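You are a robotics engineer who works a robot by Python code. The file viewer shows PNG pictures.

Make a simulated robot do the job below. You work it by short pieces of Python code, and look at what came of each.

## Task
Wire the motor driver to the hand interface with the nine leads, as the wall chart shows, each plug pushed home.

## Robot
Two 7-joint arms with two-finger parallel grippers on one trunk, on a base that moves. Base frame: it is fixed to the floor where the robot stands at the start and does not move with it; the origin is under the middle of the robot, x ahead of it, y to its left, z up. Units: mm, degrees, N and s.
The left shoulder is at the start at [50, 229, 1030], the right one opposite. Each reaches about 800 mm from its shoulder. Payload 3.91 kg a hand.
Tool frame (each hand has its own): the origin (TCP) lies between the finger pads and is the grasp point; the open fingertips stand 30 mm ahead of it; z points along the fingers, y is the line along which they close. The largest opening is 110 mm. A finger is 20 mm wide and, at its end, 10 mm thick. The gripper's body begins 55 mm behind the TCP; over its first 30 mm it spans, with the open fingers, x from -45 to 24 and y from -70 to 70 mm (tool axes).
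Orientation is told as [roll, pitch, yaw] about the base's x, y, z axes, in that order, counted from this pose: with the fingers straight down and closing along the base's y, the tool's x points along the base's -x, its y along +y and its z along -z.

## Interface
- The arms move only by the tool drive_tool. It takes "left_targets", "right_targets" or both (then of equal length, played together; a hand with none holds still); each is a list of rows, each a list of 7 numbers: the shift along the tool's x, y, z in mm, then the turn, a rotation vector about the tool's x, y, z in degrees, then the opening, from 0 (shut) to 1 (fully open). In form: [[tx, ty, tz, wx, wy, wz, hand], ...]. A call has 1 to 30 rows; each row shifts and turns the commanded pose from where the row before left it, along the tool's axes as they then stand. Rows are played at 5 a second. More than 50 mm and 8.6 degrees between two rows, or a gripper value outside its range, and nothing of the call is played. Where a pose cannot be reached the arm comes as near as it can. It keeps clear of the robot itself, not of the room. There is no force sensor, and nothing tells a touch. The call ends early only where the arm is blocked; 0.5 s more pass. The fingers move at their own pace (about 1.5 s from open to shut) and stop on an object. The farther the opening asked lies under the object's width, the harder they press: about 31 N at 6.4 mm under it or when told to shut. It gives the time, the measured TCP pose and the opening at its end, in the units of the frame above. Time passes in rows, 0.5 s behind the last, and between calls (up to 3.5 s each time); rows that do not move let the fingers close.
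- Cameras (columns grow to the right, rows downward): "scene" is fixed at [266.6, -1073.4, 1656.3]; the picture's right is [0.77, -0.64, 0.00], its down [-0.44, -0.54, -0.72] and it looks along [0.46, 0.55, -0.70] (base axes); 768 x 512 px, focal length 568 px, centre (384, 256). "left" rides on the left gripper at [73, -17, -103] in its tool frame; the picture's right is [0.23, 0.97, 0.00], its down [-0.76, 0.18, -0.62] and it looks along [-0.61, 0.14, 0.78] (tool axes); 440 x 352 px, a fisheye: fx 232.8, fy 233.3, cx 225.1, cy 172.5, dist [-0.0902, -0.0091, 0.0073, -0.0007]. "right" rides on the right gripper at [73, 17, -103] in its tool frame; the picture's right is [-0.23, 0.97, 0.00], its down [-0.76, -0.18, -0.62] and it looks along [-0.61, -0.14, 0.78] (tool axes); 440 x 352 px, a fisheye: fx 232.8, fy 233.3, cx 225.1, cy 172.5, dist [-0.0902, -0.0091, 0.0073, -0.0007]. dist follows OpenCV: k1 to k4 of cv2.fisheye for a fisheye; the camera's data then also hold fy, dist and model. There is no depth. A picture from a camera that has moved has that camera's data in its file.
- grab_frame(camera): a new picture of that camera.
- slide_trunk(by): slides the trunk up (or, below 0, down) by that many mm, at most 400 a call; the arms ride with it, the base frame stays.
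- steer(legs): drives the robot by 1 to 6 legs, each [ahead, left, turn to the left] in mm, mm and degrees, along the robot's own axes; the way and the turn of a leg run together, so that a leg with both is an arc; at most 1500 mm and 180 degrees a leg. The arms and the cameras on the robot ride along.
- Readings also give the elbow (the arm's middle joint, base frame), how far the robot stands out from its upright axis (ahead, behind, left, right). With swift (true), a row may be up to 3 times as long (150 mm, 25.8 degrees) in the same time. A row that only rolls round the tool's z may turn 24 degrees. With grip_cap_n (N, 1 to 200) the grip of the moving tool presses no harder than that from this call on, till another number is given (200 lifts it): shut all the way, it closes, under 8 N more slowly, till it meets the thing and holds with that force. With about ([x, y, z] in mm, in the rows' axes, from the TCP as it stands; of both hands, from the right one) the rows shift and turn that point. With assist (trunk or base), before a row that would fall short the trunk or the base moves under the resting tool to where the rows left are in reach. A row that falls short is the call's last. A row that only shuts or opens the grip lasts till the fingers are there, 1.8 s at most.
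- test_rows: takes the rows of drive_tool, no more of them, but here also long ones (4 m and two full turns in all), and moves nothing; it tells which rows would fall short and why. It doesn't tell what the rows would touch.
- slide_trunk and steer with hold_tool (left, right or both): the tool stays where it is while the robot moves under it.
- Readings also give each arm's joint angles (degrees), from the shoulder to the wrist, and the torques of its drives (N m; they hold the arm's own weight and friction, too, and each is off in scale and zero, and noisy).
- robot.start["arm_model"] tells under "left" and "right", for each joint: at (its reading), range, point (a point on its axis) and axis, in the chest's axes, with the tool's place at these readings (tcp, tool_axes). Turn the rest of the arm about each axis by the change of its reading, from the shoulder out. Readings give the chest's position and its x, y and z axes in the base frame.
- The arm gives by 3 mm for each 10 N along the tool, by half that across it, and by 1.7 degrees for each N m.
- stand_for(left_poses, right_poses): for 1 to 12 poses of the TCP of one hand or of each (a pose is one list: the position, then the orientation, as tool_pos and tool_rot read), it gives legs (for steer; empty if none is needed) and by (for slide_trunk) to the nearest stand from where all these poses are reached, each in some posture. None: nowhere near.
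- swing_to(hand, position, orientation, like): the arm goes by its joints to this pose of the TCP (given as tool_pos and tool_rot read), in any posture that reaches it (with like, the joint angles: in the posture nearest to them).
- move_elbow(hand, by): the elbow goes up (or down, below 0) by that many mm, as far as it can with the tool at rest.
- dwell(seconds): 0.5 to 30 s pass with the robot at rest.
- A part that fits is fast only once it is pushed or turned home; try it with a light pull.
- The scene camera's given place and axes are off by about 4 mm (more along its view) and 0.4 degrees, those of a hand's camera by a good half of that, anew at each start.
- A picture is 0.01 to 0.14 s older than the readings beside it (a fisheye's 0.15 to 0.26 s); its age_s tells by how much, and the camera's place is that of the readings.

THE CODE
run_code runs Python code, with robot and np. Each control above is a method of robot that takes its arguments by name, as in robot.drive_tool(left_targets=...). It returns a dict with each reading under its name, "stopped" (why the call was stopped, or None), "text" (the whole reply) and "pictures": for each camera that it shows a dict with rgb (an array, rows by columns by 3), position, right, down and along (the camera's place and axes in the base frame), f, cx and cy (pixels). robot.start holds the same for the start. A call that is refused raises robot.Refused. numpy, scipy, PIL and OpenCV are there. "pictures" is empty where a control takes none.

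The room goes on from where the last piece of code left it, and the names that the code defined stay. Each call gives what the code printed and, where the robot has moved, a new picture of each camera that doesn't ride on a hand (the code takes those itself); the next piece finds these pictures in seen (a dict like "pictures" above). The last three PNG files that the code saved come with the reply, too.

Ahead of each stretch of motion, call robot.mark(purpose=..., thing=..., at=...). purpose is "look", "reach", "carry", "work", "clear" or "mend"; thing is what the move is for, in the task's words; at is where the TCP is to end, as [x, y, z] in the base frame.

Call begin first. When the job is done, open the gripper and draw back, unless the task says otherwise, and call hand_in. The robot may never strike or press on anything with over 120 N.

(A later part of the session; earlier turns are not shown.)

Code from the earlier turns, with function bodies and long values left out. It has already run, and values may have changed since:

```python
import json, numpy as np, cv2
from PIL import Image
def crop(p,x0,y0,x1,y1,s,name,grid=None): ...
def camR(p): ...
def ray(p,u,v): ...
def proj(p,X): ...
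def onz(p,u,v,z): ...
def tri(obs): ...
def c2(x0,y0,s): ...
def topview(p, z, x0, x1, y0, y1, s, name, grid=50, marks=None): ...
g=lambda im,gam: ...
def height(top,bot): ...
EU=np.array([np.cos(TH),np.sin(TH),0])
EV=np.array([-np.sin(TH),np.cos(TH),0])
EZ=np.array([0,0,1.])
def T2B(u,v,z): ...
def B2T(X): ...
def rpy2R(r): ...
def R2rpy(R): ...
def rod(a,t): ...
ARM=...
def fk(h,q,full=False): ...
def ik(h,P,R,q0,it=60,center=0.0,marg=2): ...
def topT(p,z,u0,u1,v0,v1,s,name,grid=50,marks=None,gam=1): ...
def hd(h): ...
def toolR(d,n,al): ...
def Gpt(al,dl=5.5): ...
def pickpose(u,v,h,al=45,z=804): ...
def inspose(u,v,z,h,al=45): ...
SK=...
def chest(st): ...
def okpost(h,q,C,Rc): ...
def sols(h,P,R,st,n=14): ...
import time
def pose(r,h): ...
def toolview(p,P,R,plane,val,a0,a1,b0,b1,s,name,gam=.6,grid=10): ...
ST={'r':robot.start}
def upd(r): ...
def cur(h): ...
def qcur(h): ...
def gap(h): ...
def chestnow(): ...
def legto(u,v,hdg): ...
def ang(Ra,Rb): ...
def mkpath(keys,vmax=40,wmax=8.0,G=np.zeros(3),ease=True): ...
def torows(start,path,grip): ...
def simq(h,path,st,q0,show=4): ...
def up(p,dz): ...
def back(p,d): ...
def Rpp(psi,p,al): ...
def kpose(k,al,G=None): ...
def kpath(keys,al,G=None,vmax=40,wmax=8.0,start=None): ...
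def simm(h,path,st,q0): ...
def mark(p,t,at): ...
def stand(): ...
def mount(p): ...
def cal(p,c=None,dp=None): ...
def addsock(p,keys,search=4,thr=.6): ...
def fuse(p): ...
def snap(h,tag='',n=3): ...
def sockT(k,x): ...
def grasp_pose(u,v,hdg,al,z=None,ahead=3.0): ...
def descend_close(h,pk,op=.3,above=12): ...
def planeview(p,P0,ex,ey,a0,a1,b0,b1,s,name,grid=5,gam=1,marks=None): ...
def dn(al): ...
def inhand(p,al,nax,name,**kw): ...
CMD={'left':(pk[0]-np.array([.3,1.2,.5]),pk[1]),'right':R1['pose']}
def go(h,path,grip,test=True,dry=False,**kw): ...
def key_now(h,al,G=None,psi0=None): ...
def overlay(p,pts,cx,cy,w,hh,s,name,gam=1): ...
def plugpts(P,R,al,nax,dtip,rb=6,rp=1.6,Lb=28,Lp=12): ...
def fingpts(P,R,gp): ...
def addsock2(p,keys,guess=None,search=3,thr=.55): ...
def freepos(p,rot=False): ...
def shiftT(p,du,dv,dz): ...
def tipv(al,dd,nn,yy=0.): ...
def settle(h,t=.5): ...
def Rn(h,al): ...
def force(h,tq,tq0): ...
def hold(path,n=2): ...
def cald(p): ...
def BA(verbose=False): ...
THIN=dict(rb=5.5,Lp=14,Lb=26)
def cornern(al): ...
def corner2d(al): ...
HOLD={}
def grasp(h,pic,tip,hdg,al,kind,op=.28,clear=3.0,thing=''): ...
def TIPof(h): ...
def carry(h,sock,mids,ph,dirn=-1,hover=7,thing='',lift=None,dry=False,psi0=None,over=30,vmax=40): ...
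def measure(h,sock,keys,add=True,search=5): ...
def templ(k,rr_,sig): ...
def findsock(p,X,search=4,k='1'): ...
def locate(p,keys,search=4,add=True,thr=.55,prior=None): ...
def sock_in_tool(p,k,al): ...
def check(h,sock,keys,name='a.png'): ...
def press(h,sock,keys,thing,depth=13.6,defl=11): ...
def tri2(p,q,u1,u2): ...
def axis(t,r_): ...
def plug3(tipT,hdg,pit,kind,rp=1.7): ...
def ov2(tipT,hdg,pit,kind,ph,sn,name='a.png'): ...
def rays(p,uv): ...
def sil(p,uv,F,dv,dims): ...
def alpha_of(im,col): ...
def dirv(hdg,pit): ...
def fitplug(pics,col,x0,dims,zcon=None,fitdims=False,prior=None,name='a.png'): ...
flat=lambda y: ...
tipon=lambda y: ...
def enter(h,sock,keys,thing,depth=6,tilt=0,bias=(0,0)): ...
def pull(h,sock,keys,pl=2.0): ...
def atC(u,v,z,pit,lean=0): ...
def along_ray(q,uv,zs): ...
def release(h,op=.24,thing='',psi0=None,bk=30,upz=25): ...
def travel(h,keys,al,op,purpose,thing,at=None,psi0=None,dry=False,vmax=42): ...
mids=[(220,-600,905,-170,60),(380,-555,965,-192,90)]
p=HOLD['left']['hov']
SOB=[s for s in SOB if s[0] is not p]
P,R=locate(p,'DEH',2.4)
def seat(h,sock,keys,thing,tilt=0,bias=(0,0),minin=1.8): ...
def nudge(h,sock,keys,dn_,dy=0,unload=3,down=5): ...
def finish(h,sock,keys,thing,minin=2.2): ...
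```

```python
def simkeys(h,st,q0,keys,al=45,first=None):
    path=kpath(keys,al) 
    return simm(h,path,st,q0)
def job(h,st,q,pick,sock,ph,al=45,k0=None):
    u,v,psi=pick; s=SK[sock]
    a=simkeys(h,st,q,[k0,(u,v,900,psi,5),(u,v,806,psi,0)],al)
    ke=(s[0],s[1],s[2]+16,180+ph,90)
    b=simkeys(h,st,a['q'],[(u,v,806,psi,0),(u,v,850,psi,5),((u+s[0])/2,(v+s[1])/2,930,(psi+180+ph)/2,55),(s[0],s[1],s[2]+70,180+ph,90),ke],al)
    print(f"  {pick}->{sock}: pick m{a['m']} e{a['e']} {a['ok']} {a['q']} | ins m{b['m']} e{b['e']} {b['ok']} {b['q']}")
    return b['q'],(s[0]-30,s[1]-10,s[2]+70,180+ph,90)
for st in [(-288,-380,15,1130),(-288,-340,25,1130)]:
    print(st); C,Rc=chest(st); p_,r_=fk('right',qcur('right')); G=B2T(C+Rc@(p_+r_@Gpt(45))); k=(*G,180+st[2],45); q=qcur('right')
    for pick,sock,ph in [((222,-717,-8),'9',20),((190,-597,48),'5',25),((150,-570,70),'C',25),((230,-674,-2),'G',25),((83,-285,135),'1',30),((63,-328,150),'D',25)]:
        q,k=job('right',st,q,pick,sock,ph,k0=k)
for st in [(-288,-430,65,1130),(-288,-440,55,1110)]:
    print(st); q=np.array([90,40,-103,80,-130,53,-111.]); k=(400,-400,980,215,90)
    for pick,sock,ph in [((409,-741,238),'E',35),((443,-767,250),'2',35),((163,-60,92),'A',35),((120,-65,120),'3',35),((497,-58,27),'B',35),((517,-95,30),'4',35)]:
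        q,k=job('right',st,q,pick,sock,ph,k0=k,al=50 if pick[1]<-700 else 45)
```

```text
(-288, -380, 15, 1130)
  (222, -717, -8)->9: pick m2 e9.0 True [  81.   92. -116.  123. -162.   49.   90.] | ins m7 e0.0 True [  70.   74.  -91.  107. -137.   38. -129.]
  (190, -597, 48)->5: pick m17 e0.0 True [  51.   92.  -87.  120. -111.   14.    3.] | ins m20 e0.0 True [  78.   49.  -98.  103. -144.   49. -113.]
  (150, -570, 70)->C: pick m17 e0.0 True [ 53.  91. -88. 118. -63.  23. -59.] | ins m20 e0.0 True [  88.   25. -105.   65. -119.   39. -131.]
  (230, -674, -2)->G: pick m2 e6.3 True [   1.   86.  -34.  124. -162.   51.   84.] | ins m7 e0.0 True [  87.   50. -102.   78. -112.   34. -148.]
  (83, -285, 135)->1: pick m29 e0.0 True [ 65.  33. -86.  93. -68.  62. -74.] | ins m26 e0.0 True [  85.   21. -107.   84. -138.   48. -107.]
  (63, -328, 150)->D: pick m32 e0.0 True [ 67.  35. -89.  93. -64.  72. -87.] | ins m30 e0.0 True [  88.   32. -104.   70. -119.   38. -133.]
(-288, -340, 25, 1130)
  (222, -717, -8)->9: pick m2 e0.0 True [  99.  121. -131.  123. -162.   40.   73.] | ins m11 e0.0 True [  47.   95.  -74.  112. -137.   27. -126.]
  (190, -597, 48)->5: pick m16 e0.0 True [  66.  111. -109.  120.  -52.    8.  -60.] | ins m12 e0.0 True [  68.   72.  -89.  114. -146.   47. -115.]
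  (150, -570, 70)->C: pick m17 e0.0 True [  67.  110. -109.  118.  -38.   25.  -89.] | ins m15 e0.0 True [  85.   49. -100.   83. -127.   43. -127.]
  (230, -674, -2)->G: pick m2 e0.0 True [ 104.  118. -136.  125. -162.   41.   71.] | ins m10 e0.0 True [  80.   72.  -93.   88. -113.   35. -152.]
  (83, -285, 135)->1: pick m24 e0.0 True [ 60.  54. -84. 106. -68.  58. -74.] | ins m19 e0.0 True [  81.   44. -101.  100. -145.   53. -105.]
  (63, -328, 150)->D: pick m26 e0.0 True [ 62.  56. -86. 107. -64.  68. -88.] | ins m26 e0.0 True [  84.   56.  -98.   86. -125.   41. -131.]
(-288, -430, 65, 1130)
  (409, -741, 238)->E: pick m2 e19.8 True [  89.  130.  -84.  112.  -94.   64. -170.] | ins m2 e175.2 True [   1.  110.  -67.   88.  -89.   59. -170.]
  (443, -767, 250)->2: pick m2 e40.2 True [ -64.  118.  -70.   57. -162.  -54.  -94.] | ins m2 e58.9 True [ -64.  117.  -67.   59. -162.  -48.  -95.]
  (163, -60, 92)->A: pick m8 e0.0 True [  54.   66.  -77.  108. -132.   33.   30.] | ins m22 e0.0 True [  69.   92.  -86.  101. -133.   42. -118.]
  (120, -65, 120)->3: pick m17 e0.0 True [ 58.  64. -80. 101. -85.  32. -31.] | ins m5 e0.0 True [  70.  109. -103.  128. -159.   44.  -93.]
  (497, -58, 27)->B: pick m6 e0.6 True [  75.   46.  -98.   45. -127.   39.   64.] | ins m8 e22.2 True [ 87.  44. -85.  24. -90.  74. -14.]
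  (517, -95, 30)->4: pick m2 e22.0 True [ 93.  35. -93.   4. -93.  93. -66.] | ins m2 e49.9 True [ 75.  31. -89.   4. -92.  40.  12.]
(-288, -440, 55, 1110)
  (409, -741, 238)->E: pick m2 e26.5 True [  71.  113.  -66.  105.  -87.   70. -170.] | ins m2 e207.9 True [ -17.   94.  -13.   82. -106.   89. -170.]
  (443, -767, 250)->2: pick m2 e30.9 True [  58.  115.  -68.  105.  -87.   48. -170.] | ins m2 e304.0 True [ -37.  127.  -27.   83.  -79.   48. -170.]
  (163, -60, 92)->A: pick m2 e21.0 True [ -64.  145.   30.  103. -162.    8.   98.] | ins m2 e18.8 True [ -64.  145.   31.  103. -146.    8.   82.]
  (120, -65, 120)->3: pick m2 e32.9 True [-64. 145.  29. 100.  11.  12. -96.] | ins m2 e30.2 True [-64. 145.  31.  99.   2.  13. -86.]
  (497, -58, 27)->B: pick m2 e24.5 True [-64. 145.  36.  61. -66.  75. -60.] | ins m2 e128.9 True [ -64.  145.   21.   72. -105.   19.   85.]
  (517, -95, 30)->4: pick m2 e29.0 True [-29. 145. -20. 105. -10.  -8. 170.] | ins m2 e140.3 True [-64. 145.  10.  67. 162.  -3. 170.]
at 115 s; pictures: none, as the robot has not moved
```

```python
def options(h,st,pick,sock,phs,al=45,n=8,top=3):
    u,v,psi=pick; s=SK[sock]; out=[]; seen=[]
    for m,q in sols(h,*pickpose(u,v,psi,al,806),st,n):
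        key=(np.sign(q[5]),round(q[6]/120),np.sign(q[2]))
        if key in seen: continue
        seen.append(key)
        for ph in phs:
            pe=ph+180; pe+=360*round((psi-pe)/360)
            for pe_ in ([pe] if abs(pe-psi)<130 else [pe,pe-360*np.sign(pe-psi)]):
                b=simkeys(h,st,q,[(u,v,806,psi,0),(u,v,850,psi,5),((u+s[0])/2,(v+s[1])/2,940,(psi+pe_)/2,55),(s[0],s[1],s[2]+70,pe_,90),(s[0],s[1],s[2]+16,pe_,90)],al)
                if b['e']<1 and b['ok']: out.append((min(m,b['m']),ph,pe_-psi,q.round(),b['q']))
    out.sort(key=lambda t:-t[0]); print(h,st,pick,sock)
    for o in out[:top]: print('   ',round(o[0]),'ph',o[1],'turn',o[2],o[3],o[4])
t0=time.time()
for st in [(-288,-470,60,1130)]:
    options('right',st,(409,-741,-122),'E',(10,35),50); options('right',st,(443,-767,-108),'2',(10,35),50); options('right',st,(497,-58,27),'B',(20,45),42)
st=(-288,-680,-55,1130)
options('left',st,(409,-741,-122),'E',(-10,10),50); options('left',st,(443,-767,-108),'2',(-15,5),50); options('left',st,(497,-58,27),'B',(0,30),45)
st=stand()
options('left',st,(497,-58,27),'B',(-20,10)); options('left',st,(222,-717,-8),'9',(-20,0)); options('left',st,(190,-597,48),'5',(-20,0)); options('left',st,(83,-285,135),'1',(-20,0)); options('left',st,(163,-60,92),'3',(-20,10))
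print(time.time()-t0)
```

```text
right (-288, -470, 60, 1130) (409, -741, -122) E
    25 ph 35 turn -23 [ 54.  40.  92.  48. -95. -90. -87.] [  92.    6.  111.  107.  -33.  -75. -105.]
    24 ph 35 turn -23 [ 62.  41. 101.  48.  71.  84.  94.] [109.  14. 123. 107. 139.  64.  58.]
    14 ph 10 turn -48 [ 54.  40.  92.  48. -95. -90. -87.] [ 87.  -9. 108. 111. -29. -52. -78.]
right (-288, -470, 60, 1130) (443, -767, -108) 2
    19 ph 35 turn -37 [ 40.  87. -78.  45.  83. -85. -51.] [ 45.  85. -72. 121.  17. -56.  90.]
    18 ph 10 turn -62 [ 40.  87. -78.  45.  83. -85. -51.] [ 43.  71. -63. 117.  19. -87. 100.]
    7 ph 35 turn -37 [ 41.  87. -79.  45. -97.  85. 129.] [-47. 108.  10. 121.  14. -51. 112.]
right (-288, -470, 60, 1130) (497, -58, 27) B
left (-288, -680, -55, 1130) (409, -741, -122) E
    19 ph 10 turn -48 [ 34.  65. -29.  48. 109. -87.  81.] [ 59. 122. -98. 106.  26. -34. 101.]
    16 ph -10 turn -68 [ 34.  65. -29.  48. 109. -87.  81.] [  70.  127. -106.   99.   47.  -12.   59.]
    13 ph -10 turn -68 [  81.   28.  115.   48.  -74. -102.   35.] [  92.   38.  110.   99.  -37.  -79. -108.]
left (-288, -680, -55, 1130) (443, -767, -108) 2
    16 ph -15 turn -87 [ 77.  27. 109.  45. -59. -98.  51.] [ 120.   70.   99.   94.  -58.  -85. -136.]
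    16 ph 5 turn -67 [ 77.  27. 109.  45. -59. -98.  51.] [ 105.   60.  111.  106.  -39.  -78. -125.]
    6 ph 5 turn -67 [  81.   28.  116.   45.  111.   94. -131.] [ 120.   62.  104.  106.  -43.  -73. -131.]
left (-288, -680, -55, 1130) (497, -58, 27) B
left (np.float64(-286.152515457681), np.float64(-489.82330272991464), np.float64(-24.900000000000002), np.float64(1131.5)) (497, -58, 27) B
left (np.float64(-286.152515457681), np.float64(-489.82330272991464), np.float64(-24.900000000000002), np.float64(1131.5)) (222, -717, -8) 9
    21 ph -20 turn 168 [ 64.   8. -88.  84.  19. -89. -84.] [ 65.  40. -81. 100.  27. -69.  73.]
    21 ph 0 turn 188 [ 64.   8. -88.  84.  19. -89. -84.] [ 72.  31. -88.  93.  29. -84.  94.]
    18 ph -20 turn -192 [  84.    4. -115.   84. -139.   78.  114.] [  85.   39. -107.  100. -146.   61.  -92.]
left (np.float64(-286.152515457681), np.float64(-489.82330272991464), np.float64(-24.900000000000002), np.float64(1131.5)) (190, -597, 48) 5
    13 ph 0 turn -228 [  87.    1. -118.   79. -108.  102.  154.] [  81.   60. -104.  114. -151.   71.  -83.]
left (np.float64(-286.152515457681), np.float64(-489.82330272991464), np.float64(-24.900000000000002), np.float64(1131.5)) (83, -285, 135) 1
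    9 ph -20 turn 25 [  80.   62. -110.  110.  -83.  104. -150.] [  55.   95.  -82.  112. -137.   27. -127.]
    9 ph 0 turn 45 [  80.   62. -110.  110.  -83.  104. -150.] [  55.   89.  -80.  117. -151.   50.  -99.]
    9 ph -20 turn 25 [  79.   62. -110.  110.   97. -104.   30.] [ 60.  95. -87. 112.  44. -28.  52.]
left (np.float64(-286.152515457681), np.float64(-489.82330272991464), np.float64(-24.900000000000002), np.float64(1131.5)) (163, -60, 92) 3
    9 ph -20 turn 68 [  21.   92.  -57.  114. -129.   95.  150.] [-45. 115.   7. 115.  17. -30. 103.]
    8 ph -20 turn 68 [ 84. -12. 118. 114.  90.  22.  25.] [107. -13. 134. 115. 144.  62.  57.]
14.221973896026611
at 115 s; pictures: none, as the robot has not moved
```

```python
def leave(h,keys,op2,thing,nxt,at=None,psi0=None,op=.23,bk=30,upz=32,dry=False,al=None):
    al=al or HOLD[h]['al']; k0=key_now(h,al,psi0=psi0); b=hd(k0[3]); b=np.array([b@EU,b@EV])
    ks=[k0,(k0[0]+bk*b[0],k0[1]+bk*b[1],k0[2]+upz,k0[3],k0[4])]+list(keys); path=kpath(ks,al,vmax=42,wmax=8.3)
    if dry: print(np.round(k0),simm(h,path,stand(),qcur(h))); return go(h,path,op,dry=True)
    # split: clear (open, back out) and reach
    i=min(len(path)-2,max(3,int(np.argmax([np.linalg.norm(p_[0]-path[0][0])>110 for p_ in path]))))
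    t=robot.test_rows(**{h+'_targets':torows(CMD[h],path[(len(path)-1)%2::2],.3)})
    if 'would fall short: row' in t['text']: print('TEST',t['text']); return None
    mark('clear',thing,path[i][0]); go(h,[CMD[h]]*2+path[:i+1],op,test=False)
    mark('reach',nxt,path[-1][0] if at is None else at); rest=hold(path[i+1:]); return go(h,rest,np.linspace(op,op2,len(rest)),test=False)
ks=[(330,-560,1010,-175,80),(240,-680,950,-70,30),(219,-717,885,-9,2),(219,-717,851,-8,0)]
ok=leave('left',ks,.28,'','',psi0=-195,dry=True)
if ok:
    leave('left',ks,.28,'second plug of the pink lead','plug of the black lead',at=pickpose(219,-717,-8,45,805)[0],psi0=-195)
    L22=snap('left','pre black'); S22=snap('scene',n=8); topT(cald(L22),805.5,180,270,-760,-670,9,'a.png',grid=5); crop(g(S22['rgb'],.7),400,230,560,360,8,'c.png',10); crop(g(L22['rgb'],.9),0,0,440,230,3,'b.png',20)
```

```text
[ 456. -541.  893. -195.   90.] {'m': 21, 'e': np.float64(0.0), 'ok': True, 'jump': 13, 'q': array([  90.,    5., -113.,   88., -134.,   81.,  114.])}
test ok 29
t=117.5 rows=6 errT=[-0.4 -2.8  0.3] ang=0.63 gap=25.5 q=[ 116.   34. -120.   98. -112.   69.  -90.] tq=[13.24, -3.01, 6.51, -1.12, -0.14, 0.0, -0.1]
t=123.0 rows=27 errT=[-1.8 -0.4 -1.3] ang=0.18 gap=29.7 q=[ 102.   -2. -127.   89. -122.   70.  122.] tq=[13.28, 1.78, 4.68, -0.47, -0.25, 0.35, -0.18]
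at 123 s; pictures: scene, a.png, c.png, b.png
```

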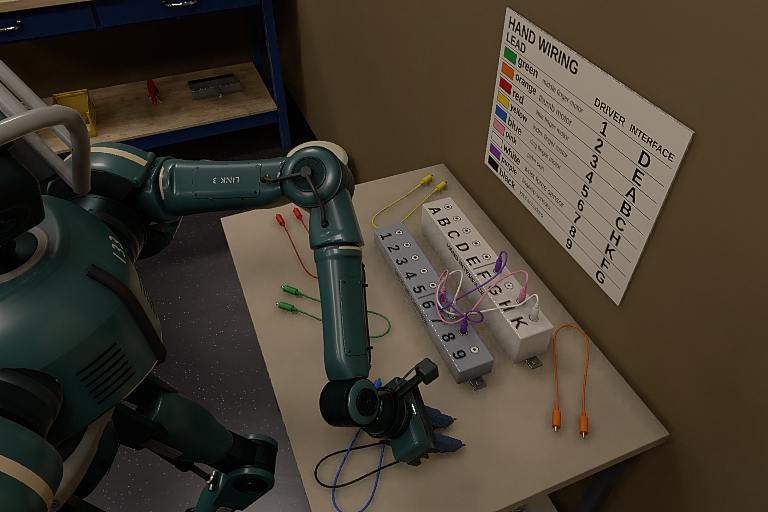

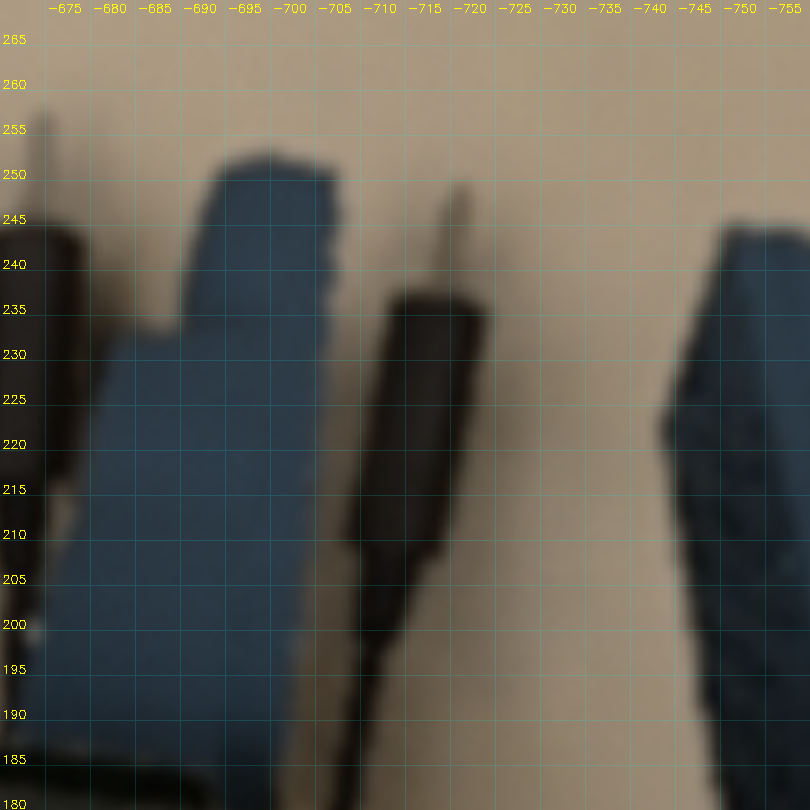

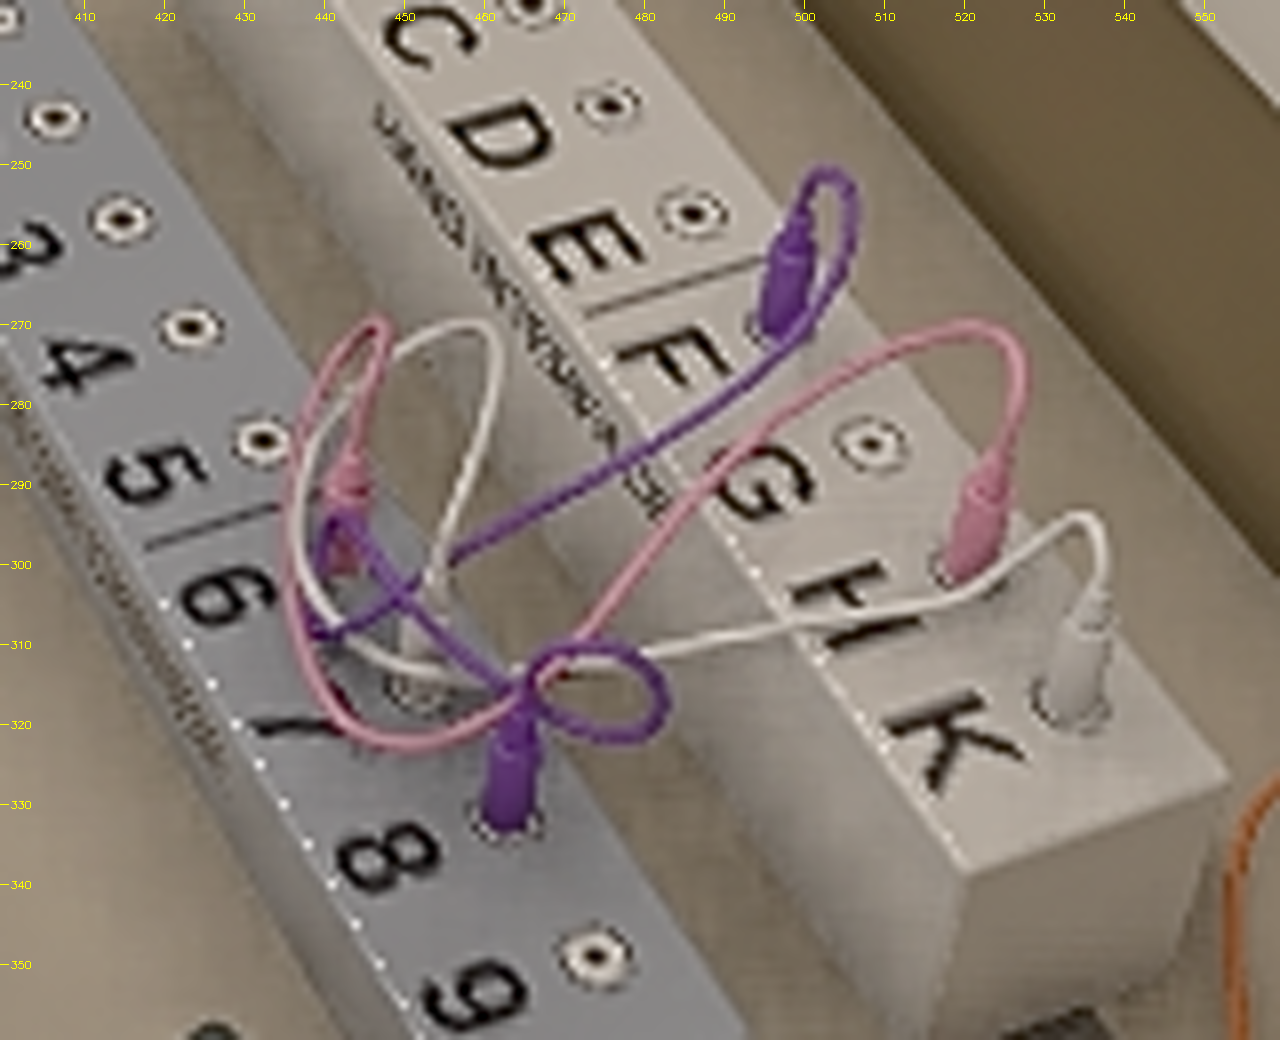

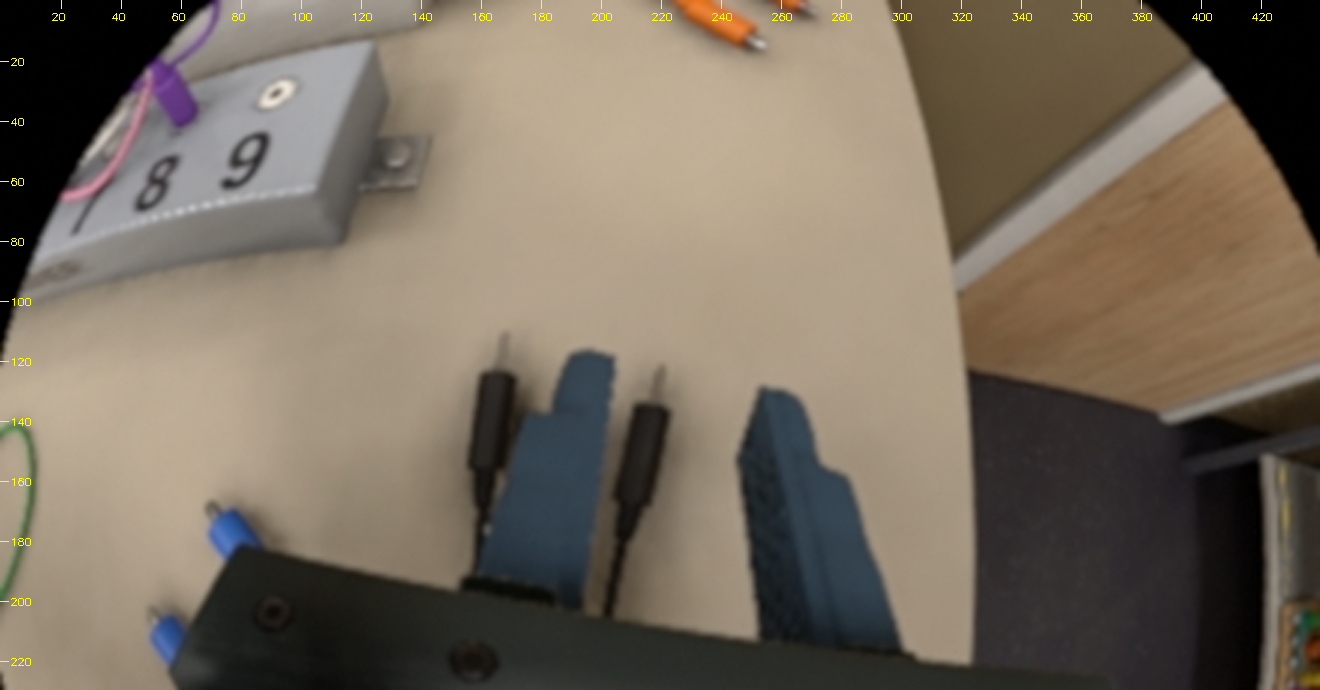

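```python
locate(L22,'9',2,add=True)
r=grasp('left',L22,(249.7+(L22['dp'][:3]@EU),-721.3+(L22['dp'][:3]@EV)),-10.3,45,THIN,thing='plug of the black lead')
mids=[(290,-650,875,-90,55)]
carry('left','9',mids,10,hover=4,lift=(0,3,35),psi0=-10,dry=True,over=22)
```

```text
9:0.93 dpT [ 0.35 -0.05  0.3 ] maxres px 0.02
t=125.0 rows=7 errT=[-2.1 -1.3  0. ] ang=0.29 gap=10.8 q=[  94.   -1. -128.   86. -130.   70.  122.] tq=[14.19, -1.06, 5.23, -0.03, -0.22, 0.47, -0.06]
corner z 799.98 chest [0.0, 0.0, 1.0]
{'m': 20, 'e': np.float64(0.0), 'ok': True, 'jump': 14, 'q': array([  95.,   22., -116.,   90., -130.,   80.,  -66.])}
test ok 25
at 125 s; pictures: scene, a.png
```

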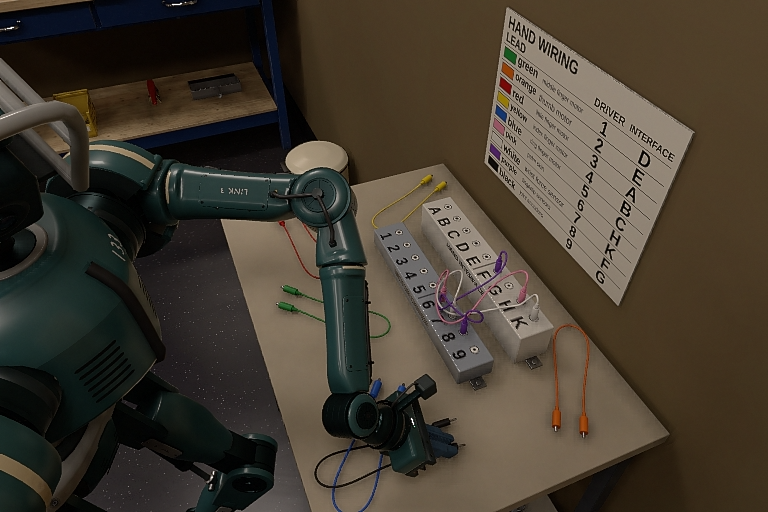

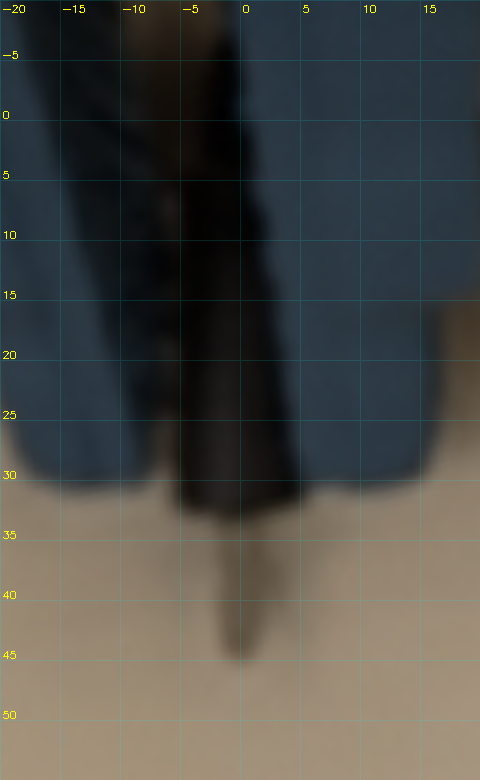

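```python
HOLD['left'].update(d=45.0,n=22.4,y=.1)
r=carry('left','9',mids,10,hover=4,lift=(0,3,35),psi0=-10,over=22,thing='plug of the black lead')
p=measure('left','9','9',add=True,search=2.4)
```

```text
t=130.5 rows=27 errT=[ 0.4 -0.8  0.3] ang=0.21 gap=10.8 q=[ 102.   18. -127.   89. -123.   74.  -61.] tq=[15.85, -0.66, 4.75, -0.24, -0.18, 0.36, -0.08]
9:0.77 dpT [-0.3   0.51 -0.29] maxres px 0.02
tip-socket [ 0.29 -1.26  3.02]
at 131 s; pictures: scene, a.png, b.png
```

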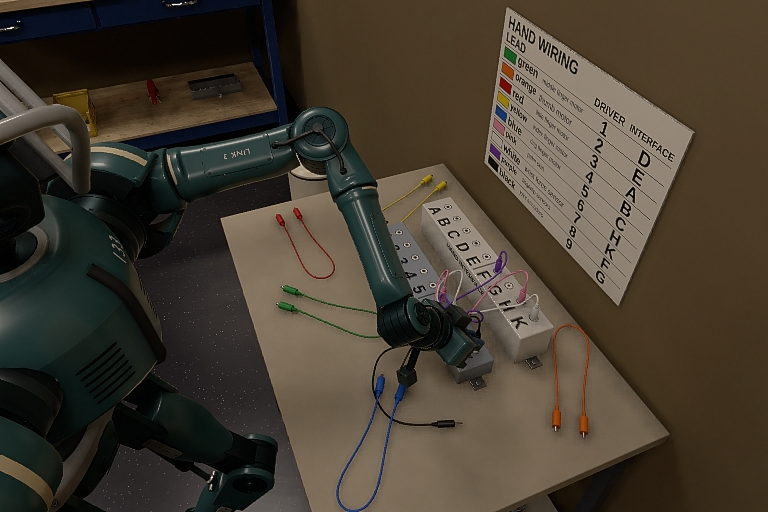

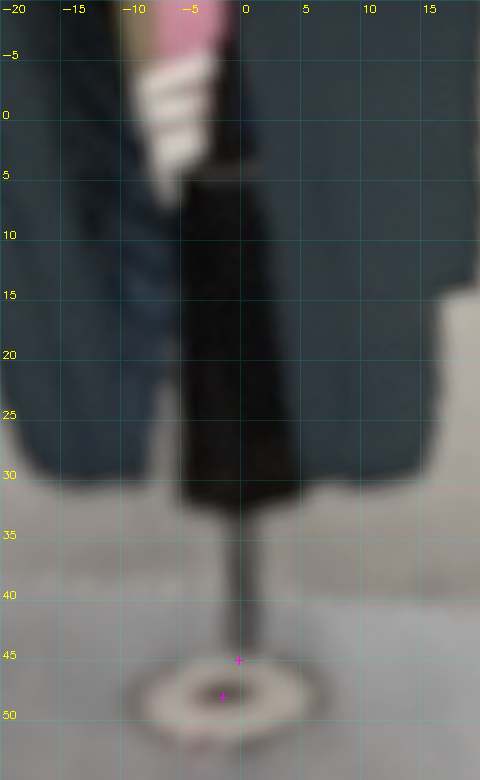

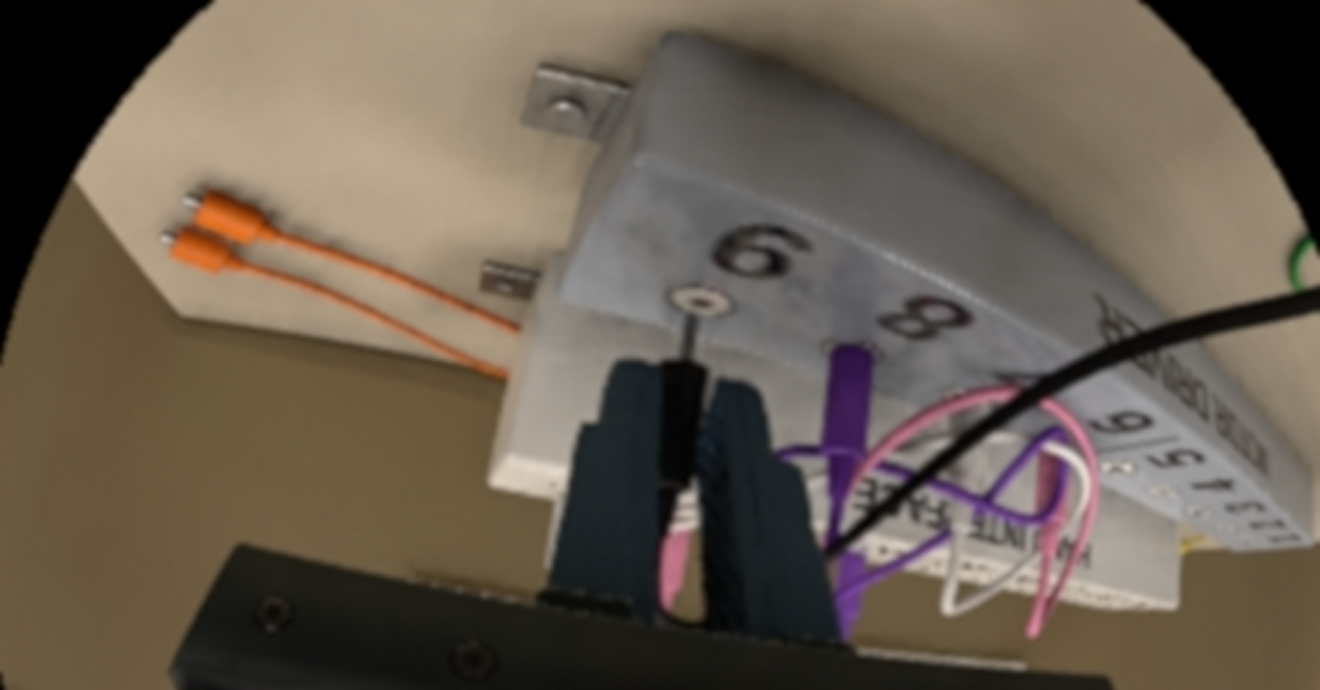

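```python
HOLD['left'].update(y=-.15)
p=enter('left','9','9','plug of the black lead'); Image.open('a.png').save('c.png'); finish('left','9','5','plug of the black lead',minin=2.5)
```

```text
t=132.1 rows=6 errT=[ 0.6 -0.5  2.6] ang=0.32 gap=10.8 q=[ 101.   18. -127.   89. -124.   73.  -60.] tq=[13.82, -0.14, 4.58, -0.14, -0.12, 0.3, -0.12]
9:0.21 dpT [0. 0. 0.] maxres px None
tip-socket [-0.06  0.21 -2.75] deflT [-0.1  0.1  3.2] F [-0.8 -0.4  2.2] chest [-3.  0.] sock(d,n,y) [42.25 22.43 -0.37]
t=133.4 rows=6 errT=[-1.  -1.4 10. ] ang=1.40 gap=10.8 q=[ 100.   17. -128.   88. -126.   73.  -58.] tq=[6.53, -1.75, 1.5, 1.94, 1.17, -1.64, -0.05]
5:0.40 dpT [0. 0. 0.] maxres px None
tip-socket [  0.33   0.13 -13.75] deflT [-0.6 -0.1 10.6] F [-4.6  1.8 18.1] chest [-16.   9.] sock(d,n,y) [31.24 22.35 -0.23]
t=134.3 rows=4 errT=[-0.3 -1.  -2.7] ang=0.32 gap=10.8 q=[ 100.   18. -127.   89. -125.   72.  -60.] tq=[16.63, -0.15, 5.62, -0.49, -0.2, 1.0, -0.13]
5:0.47 dpT [0. 0. 0.] maxres px None
tip-socket [ -0.39  -0.1  -13.69] deflT [-0.4 -0.  -1.5] F [ 2.6 -0.9 -3.9] chest [ 7. -6.] sock(d,n,y) [31.31 22.81 -0.11]
moved out by 0.06
at 134 s; pictures: scene, c.png, a.png, b.png
```

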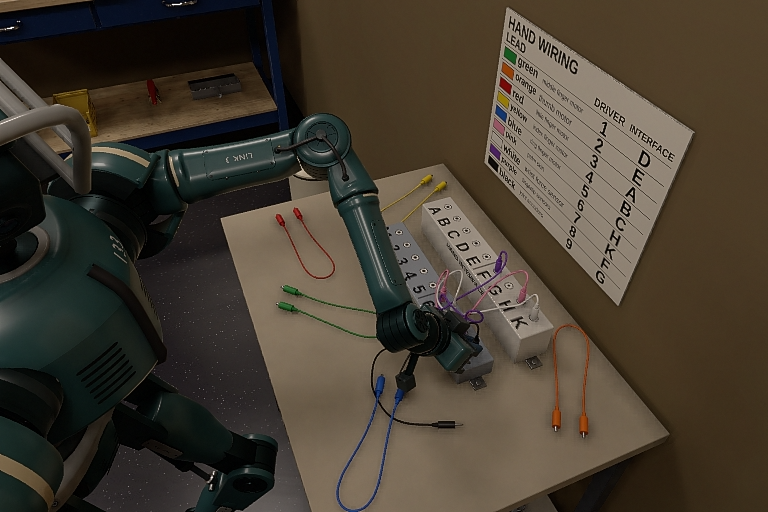

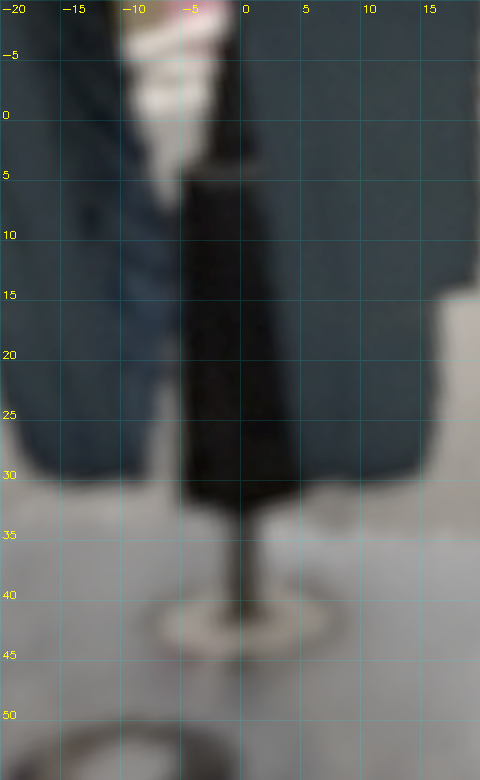

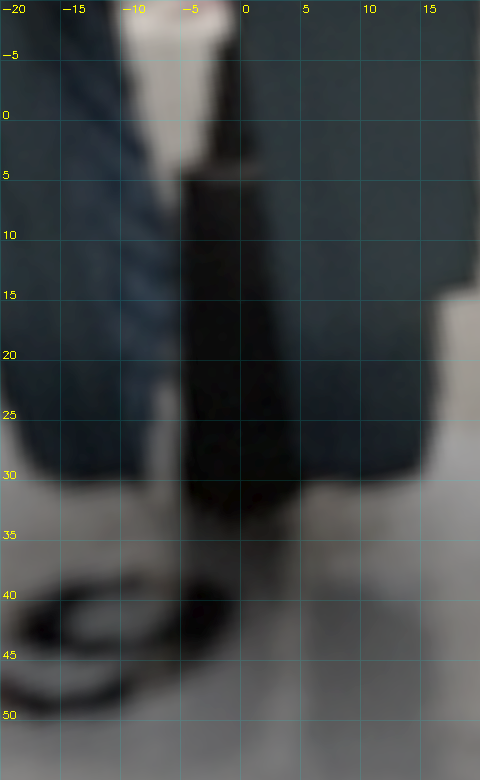

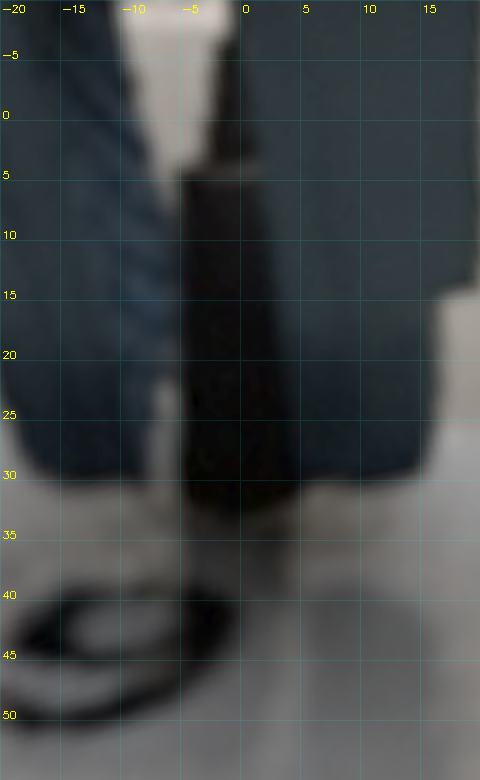

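```python
import time
ps=snap('scene','now'); pl=snap('left','now'); pr=snap('right','now')
Image.fromarray(cv2.resize(ps['rgb'],None,fx=2,fy=2,interpolation=cv2.INTER_CUBIC)).save('a.png')
topT(cal(ps),805,0,580,-830,0,1.5,'b.png',50)
Image.fromarray(np.hstack([cv2.resize(g(x['rgb'],.8),None,fx=2,fy=2,interpolation=cv2.INTER_CUBIC) for x in (pl,pr)])).save('c.png')
print(ST['r']['text'])
```

```text
time: 134.3
left_tool_pos: [744.7, -700.8, 870.9]
left_tool_rot: [0.0, -45.1, -7.4]
left_finger_gap: 10.8
left_joint angles: [100.1, 17.5, -127.4, 88.7, -124.6, 72.5, -59.7]
left_joint torques: [16.63, -0.15, 5.62, -0.49, -0.2, 1.0, -0.13]
left_elbow: [660.2, -436.8, 1171.5]
right_tool_pos: [145.4, -907.1, 1239.0]
right_tool_rot: [0.0, 0.1, -42.1]
right_finger_gap: 110.2
right_joint angles: [11.9, 119.7, 25.5, 103.0, -48.7, 115.4, -153.5]
right_joint torques: [3.42, 9.95, 2.9, -2.02, -0.05, -0.02, -0.01]
right_elbow: [-107.2, -820.6, 1289.8]
left joints allow a turn about the tool's z of: [120.0, -260.0]
trunk travel left (down, up): [-349.0, 154.0]
robot x, y, heading: [199.8, -429.6, -42.1]
stands out: [618.0, 295.0, 378.0, 566.0]
chest position: [197.6, -430.4, 1127.0]
chest axes: [[0.7422, -0.6702, -0.0008], [0.6702, 0.7422, -0.0001], [0.0007, -0.0005, 1.0]]
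at 134 s; pictures: a.png, b.png, c.png
```

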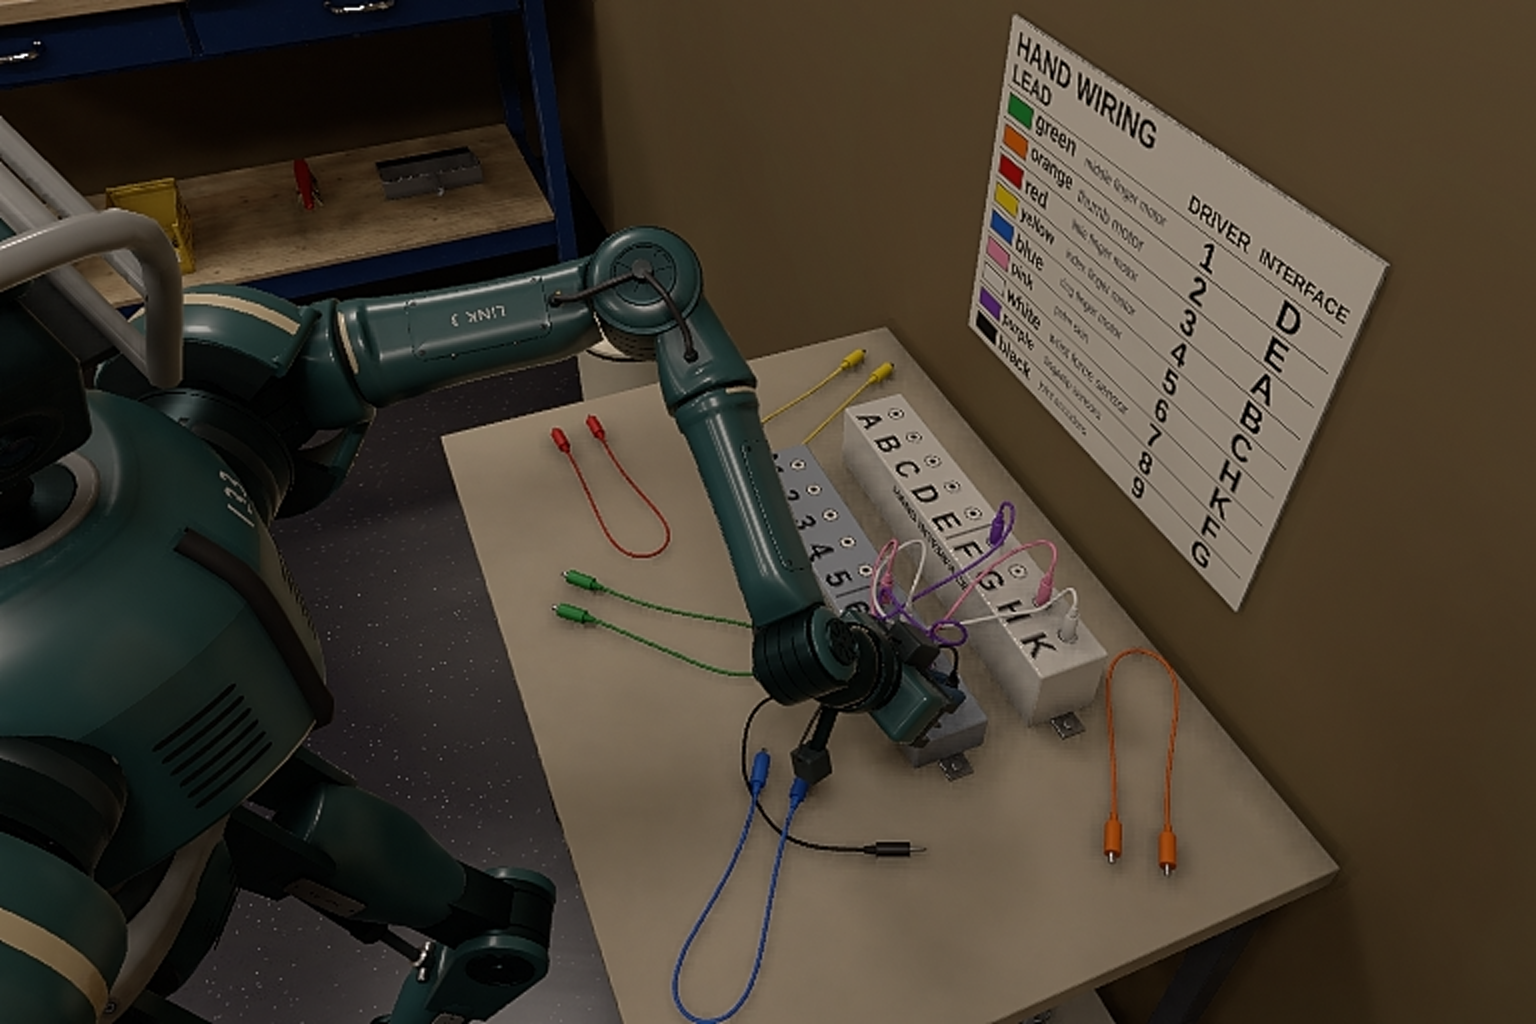

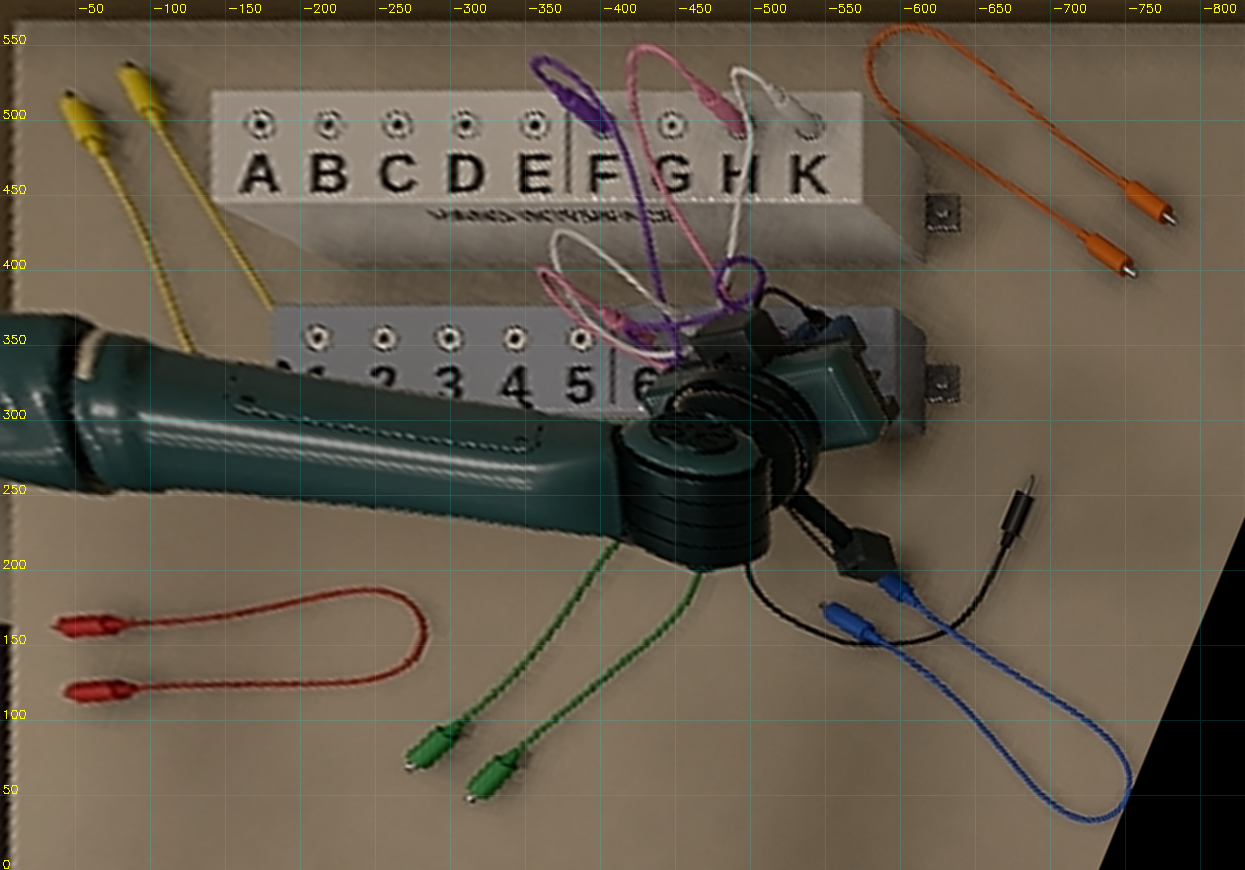

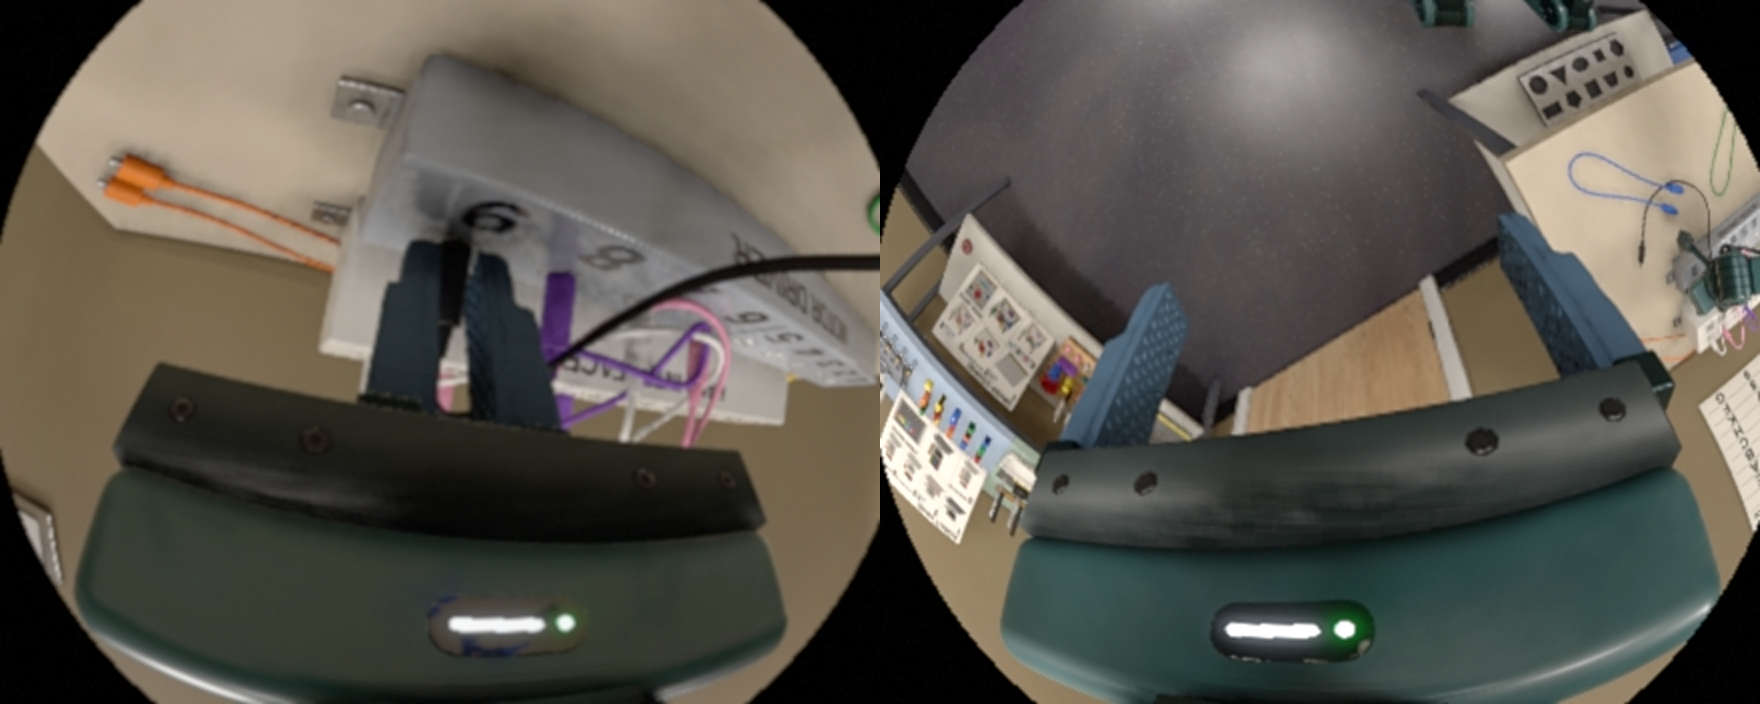

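```python
crop(g(pr['rgb'],.9),330,55,440,185,9,'a.png',10)
crop(g(ps['rgb'],.7),340,330,480,450,9,'b.png',10)
print(ARM['left']['rng'],ARM['right']['rng'])
```

```text
[[ -66.  170.]
 [ -23.  147.]
 [-147.  147.]
 [   2.  144.]
 [-164.  164.]
 [-115.  115.]
 [-172.  172.]] [[ -66.  170.]
 [ -23.  147.]
 [-147.  147.]
 [   2.  144.]
 [-164.  164.]
 [-115.  115.]
 [-172.  172.]]
at 134 s; pictures: a.png, b.png
```

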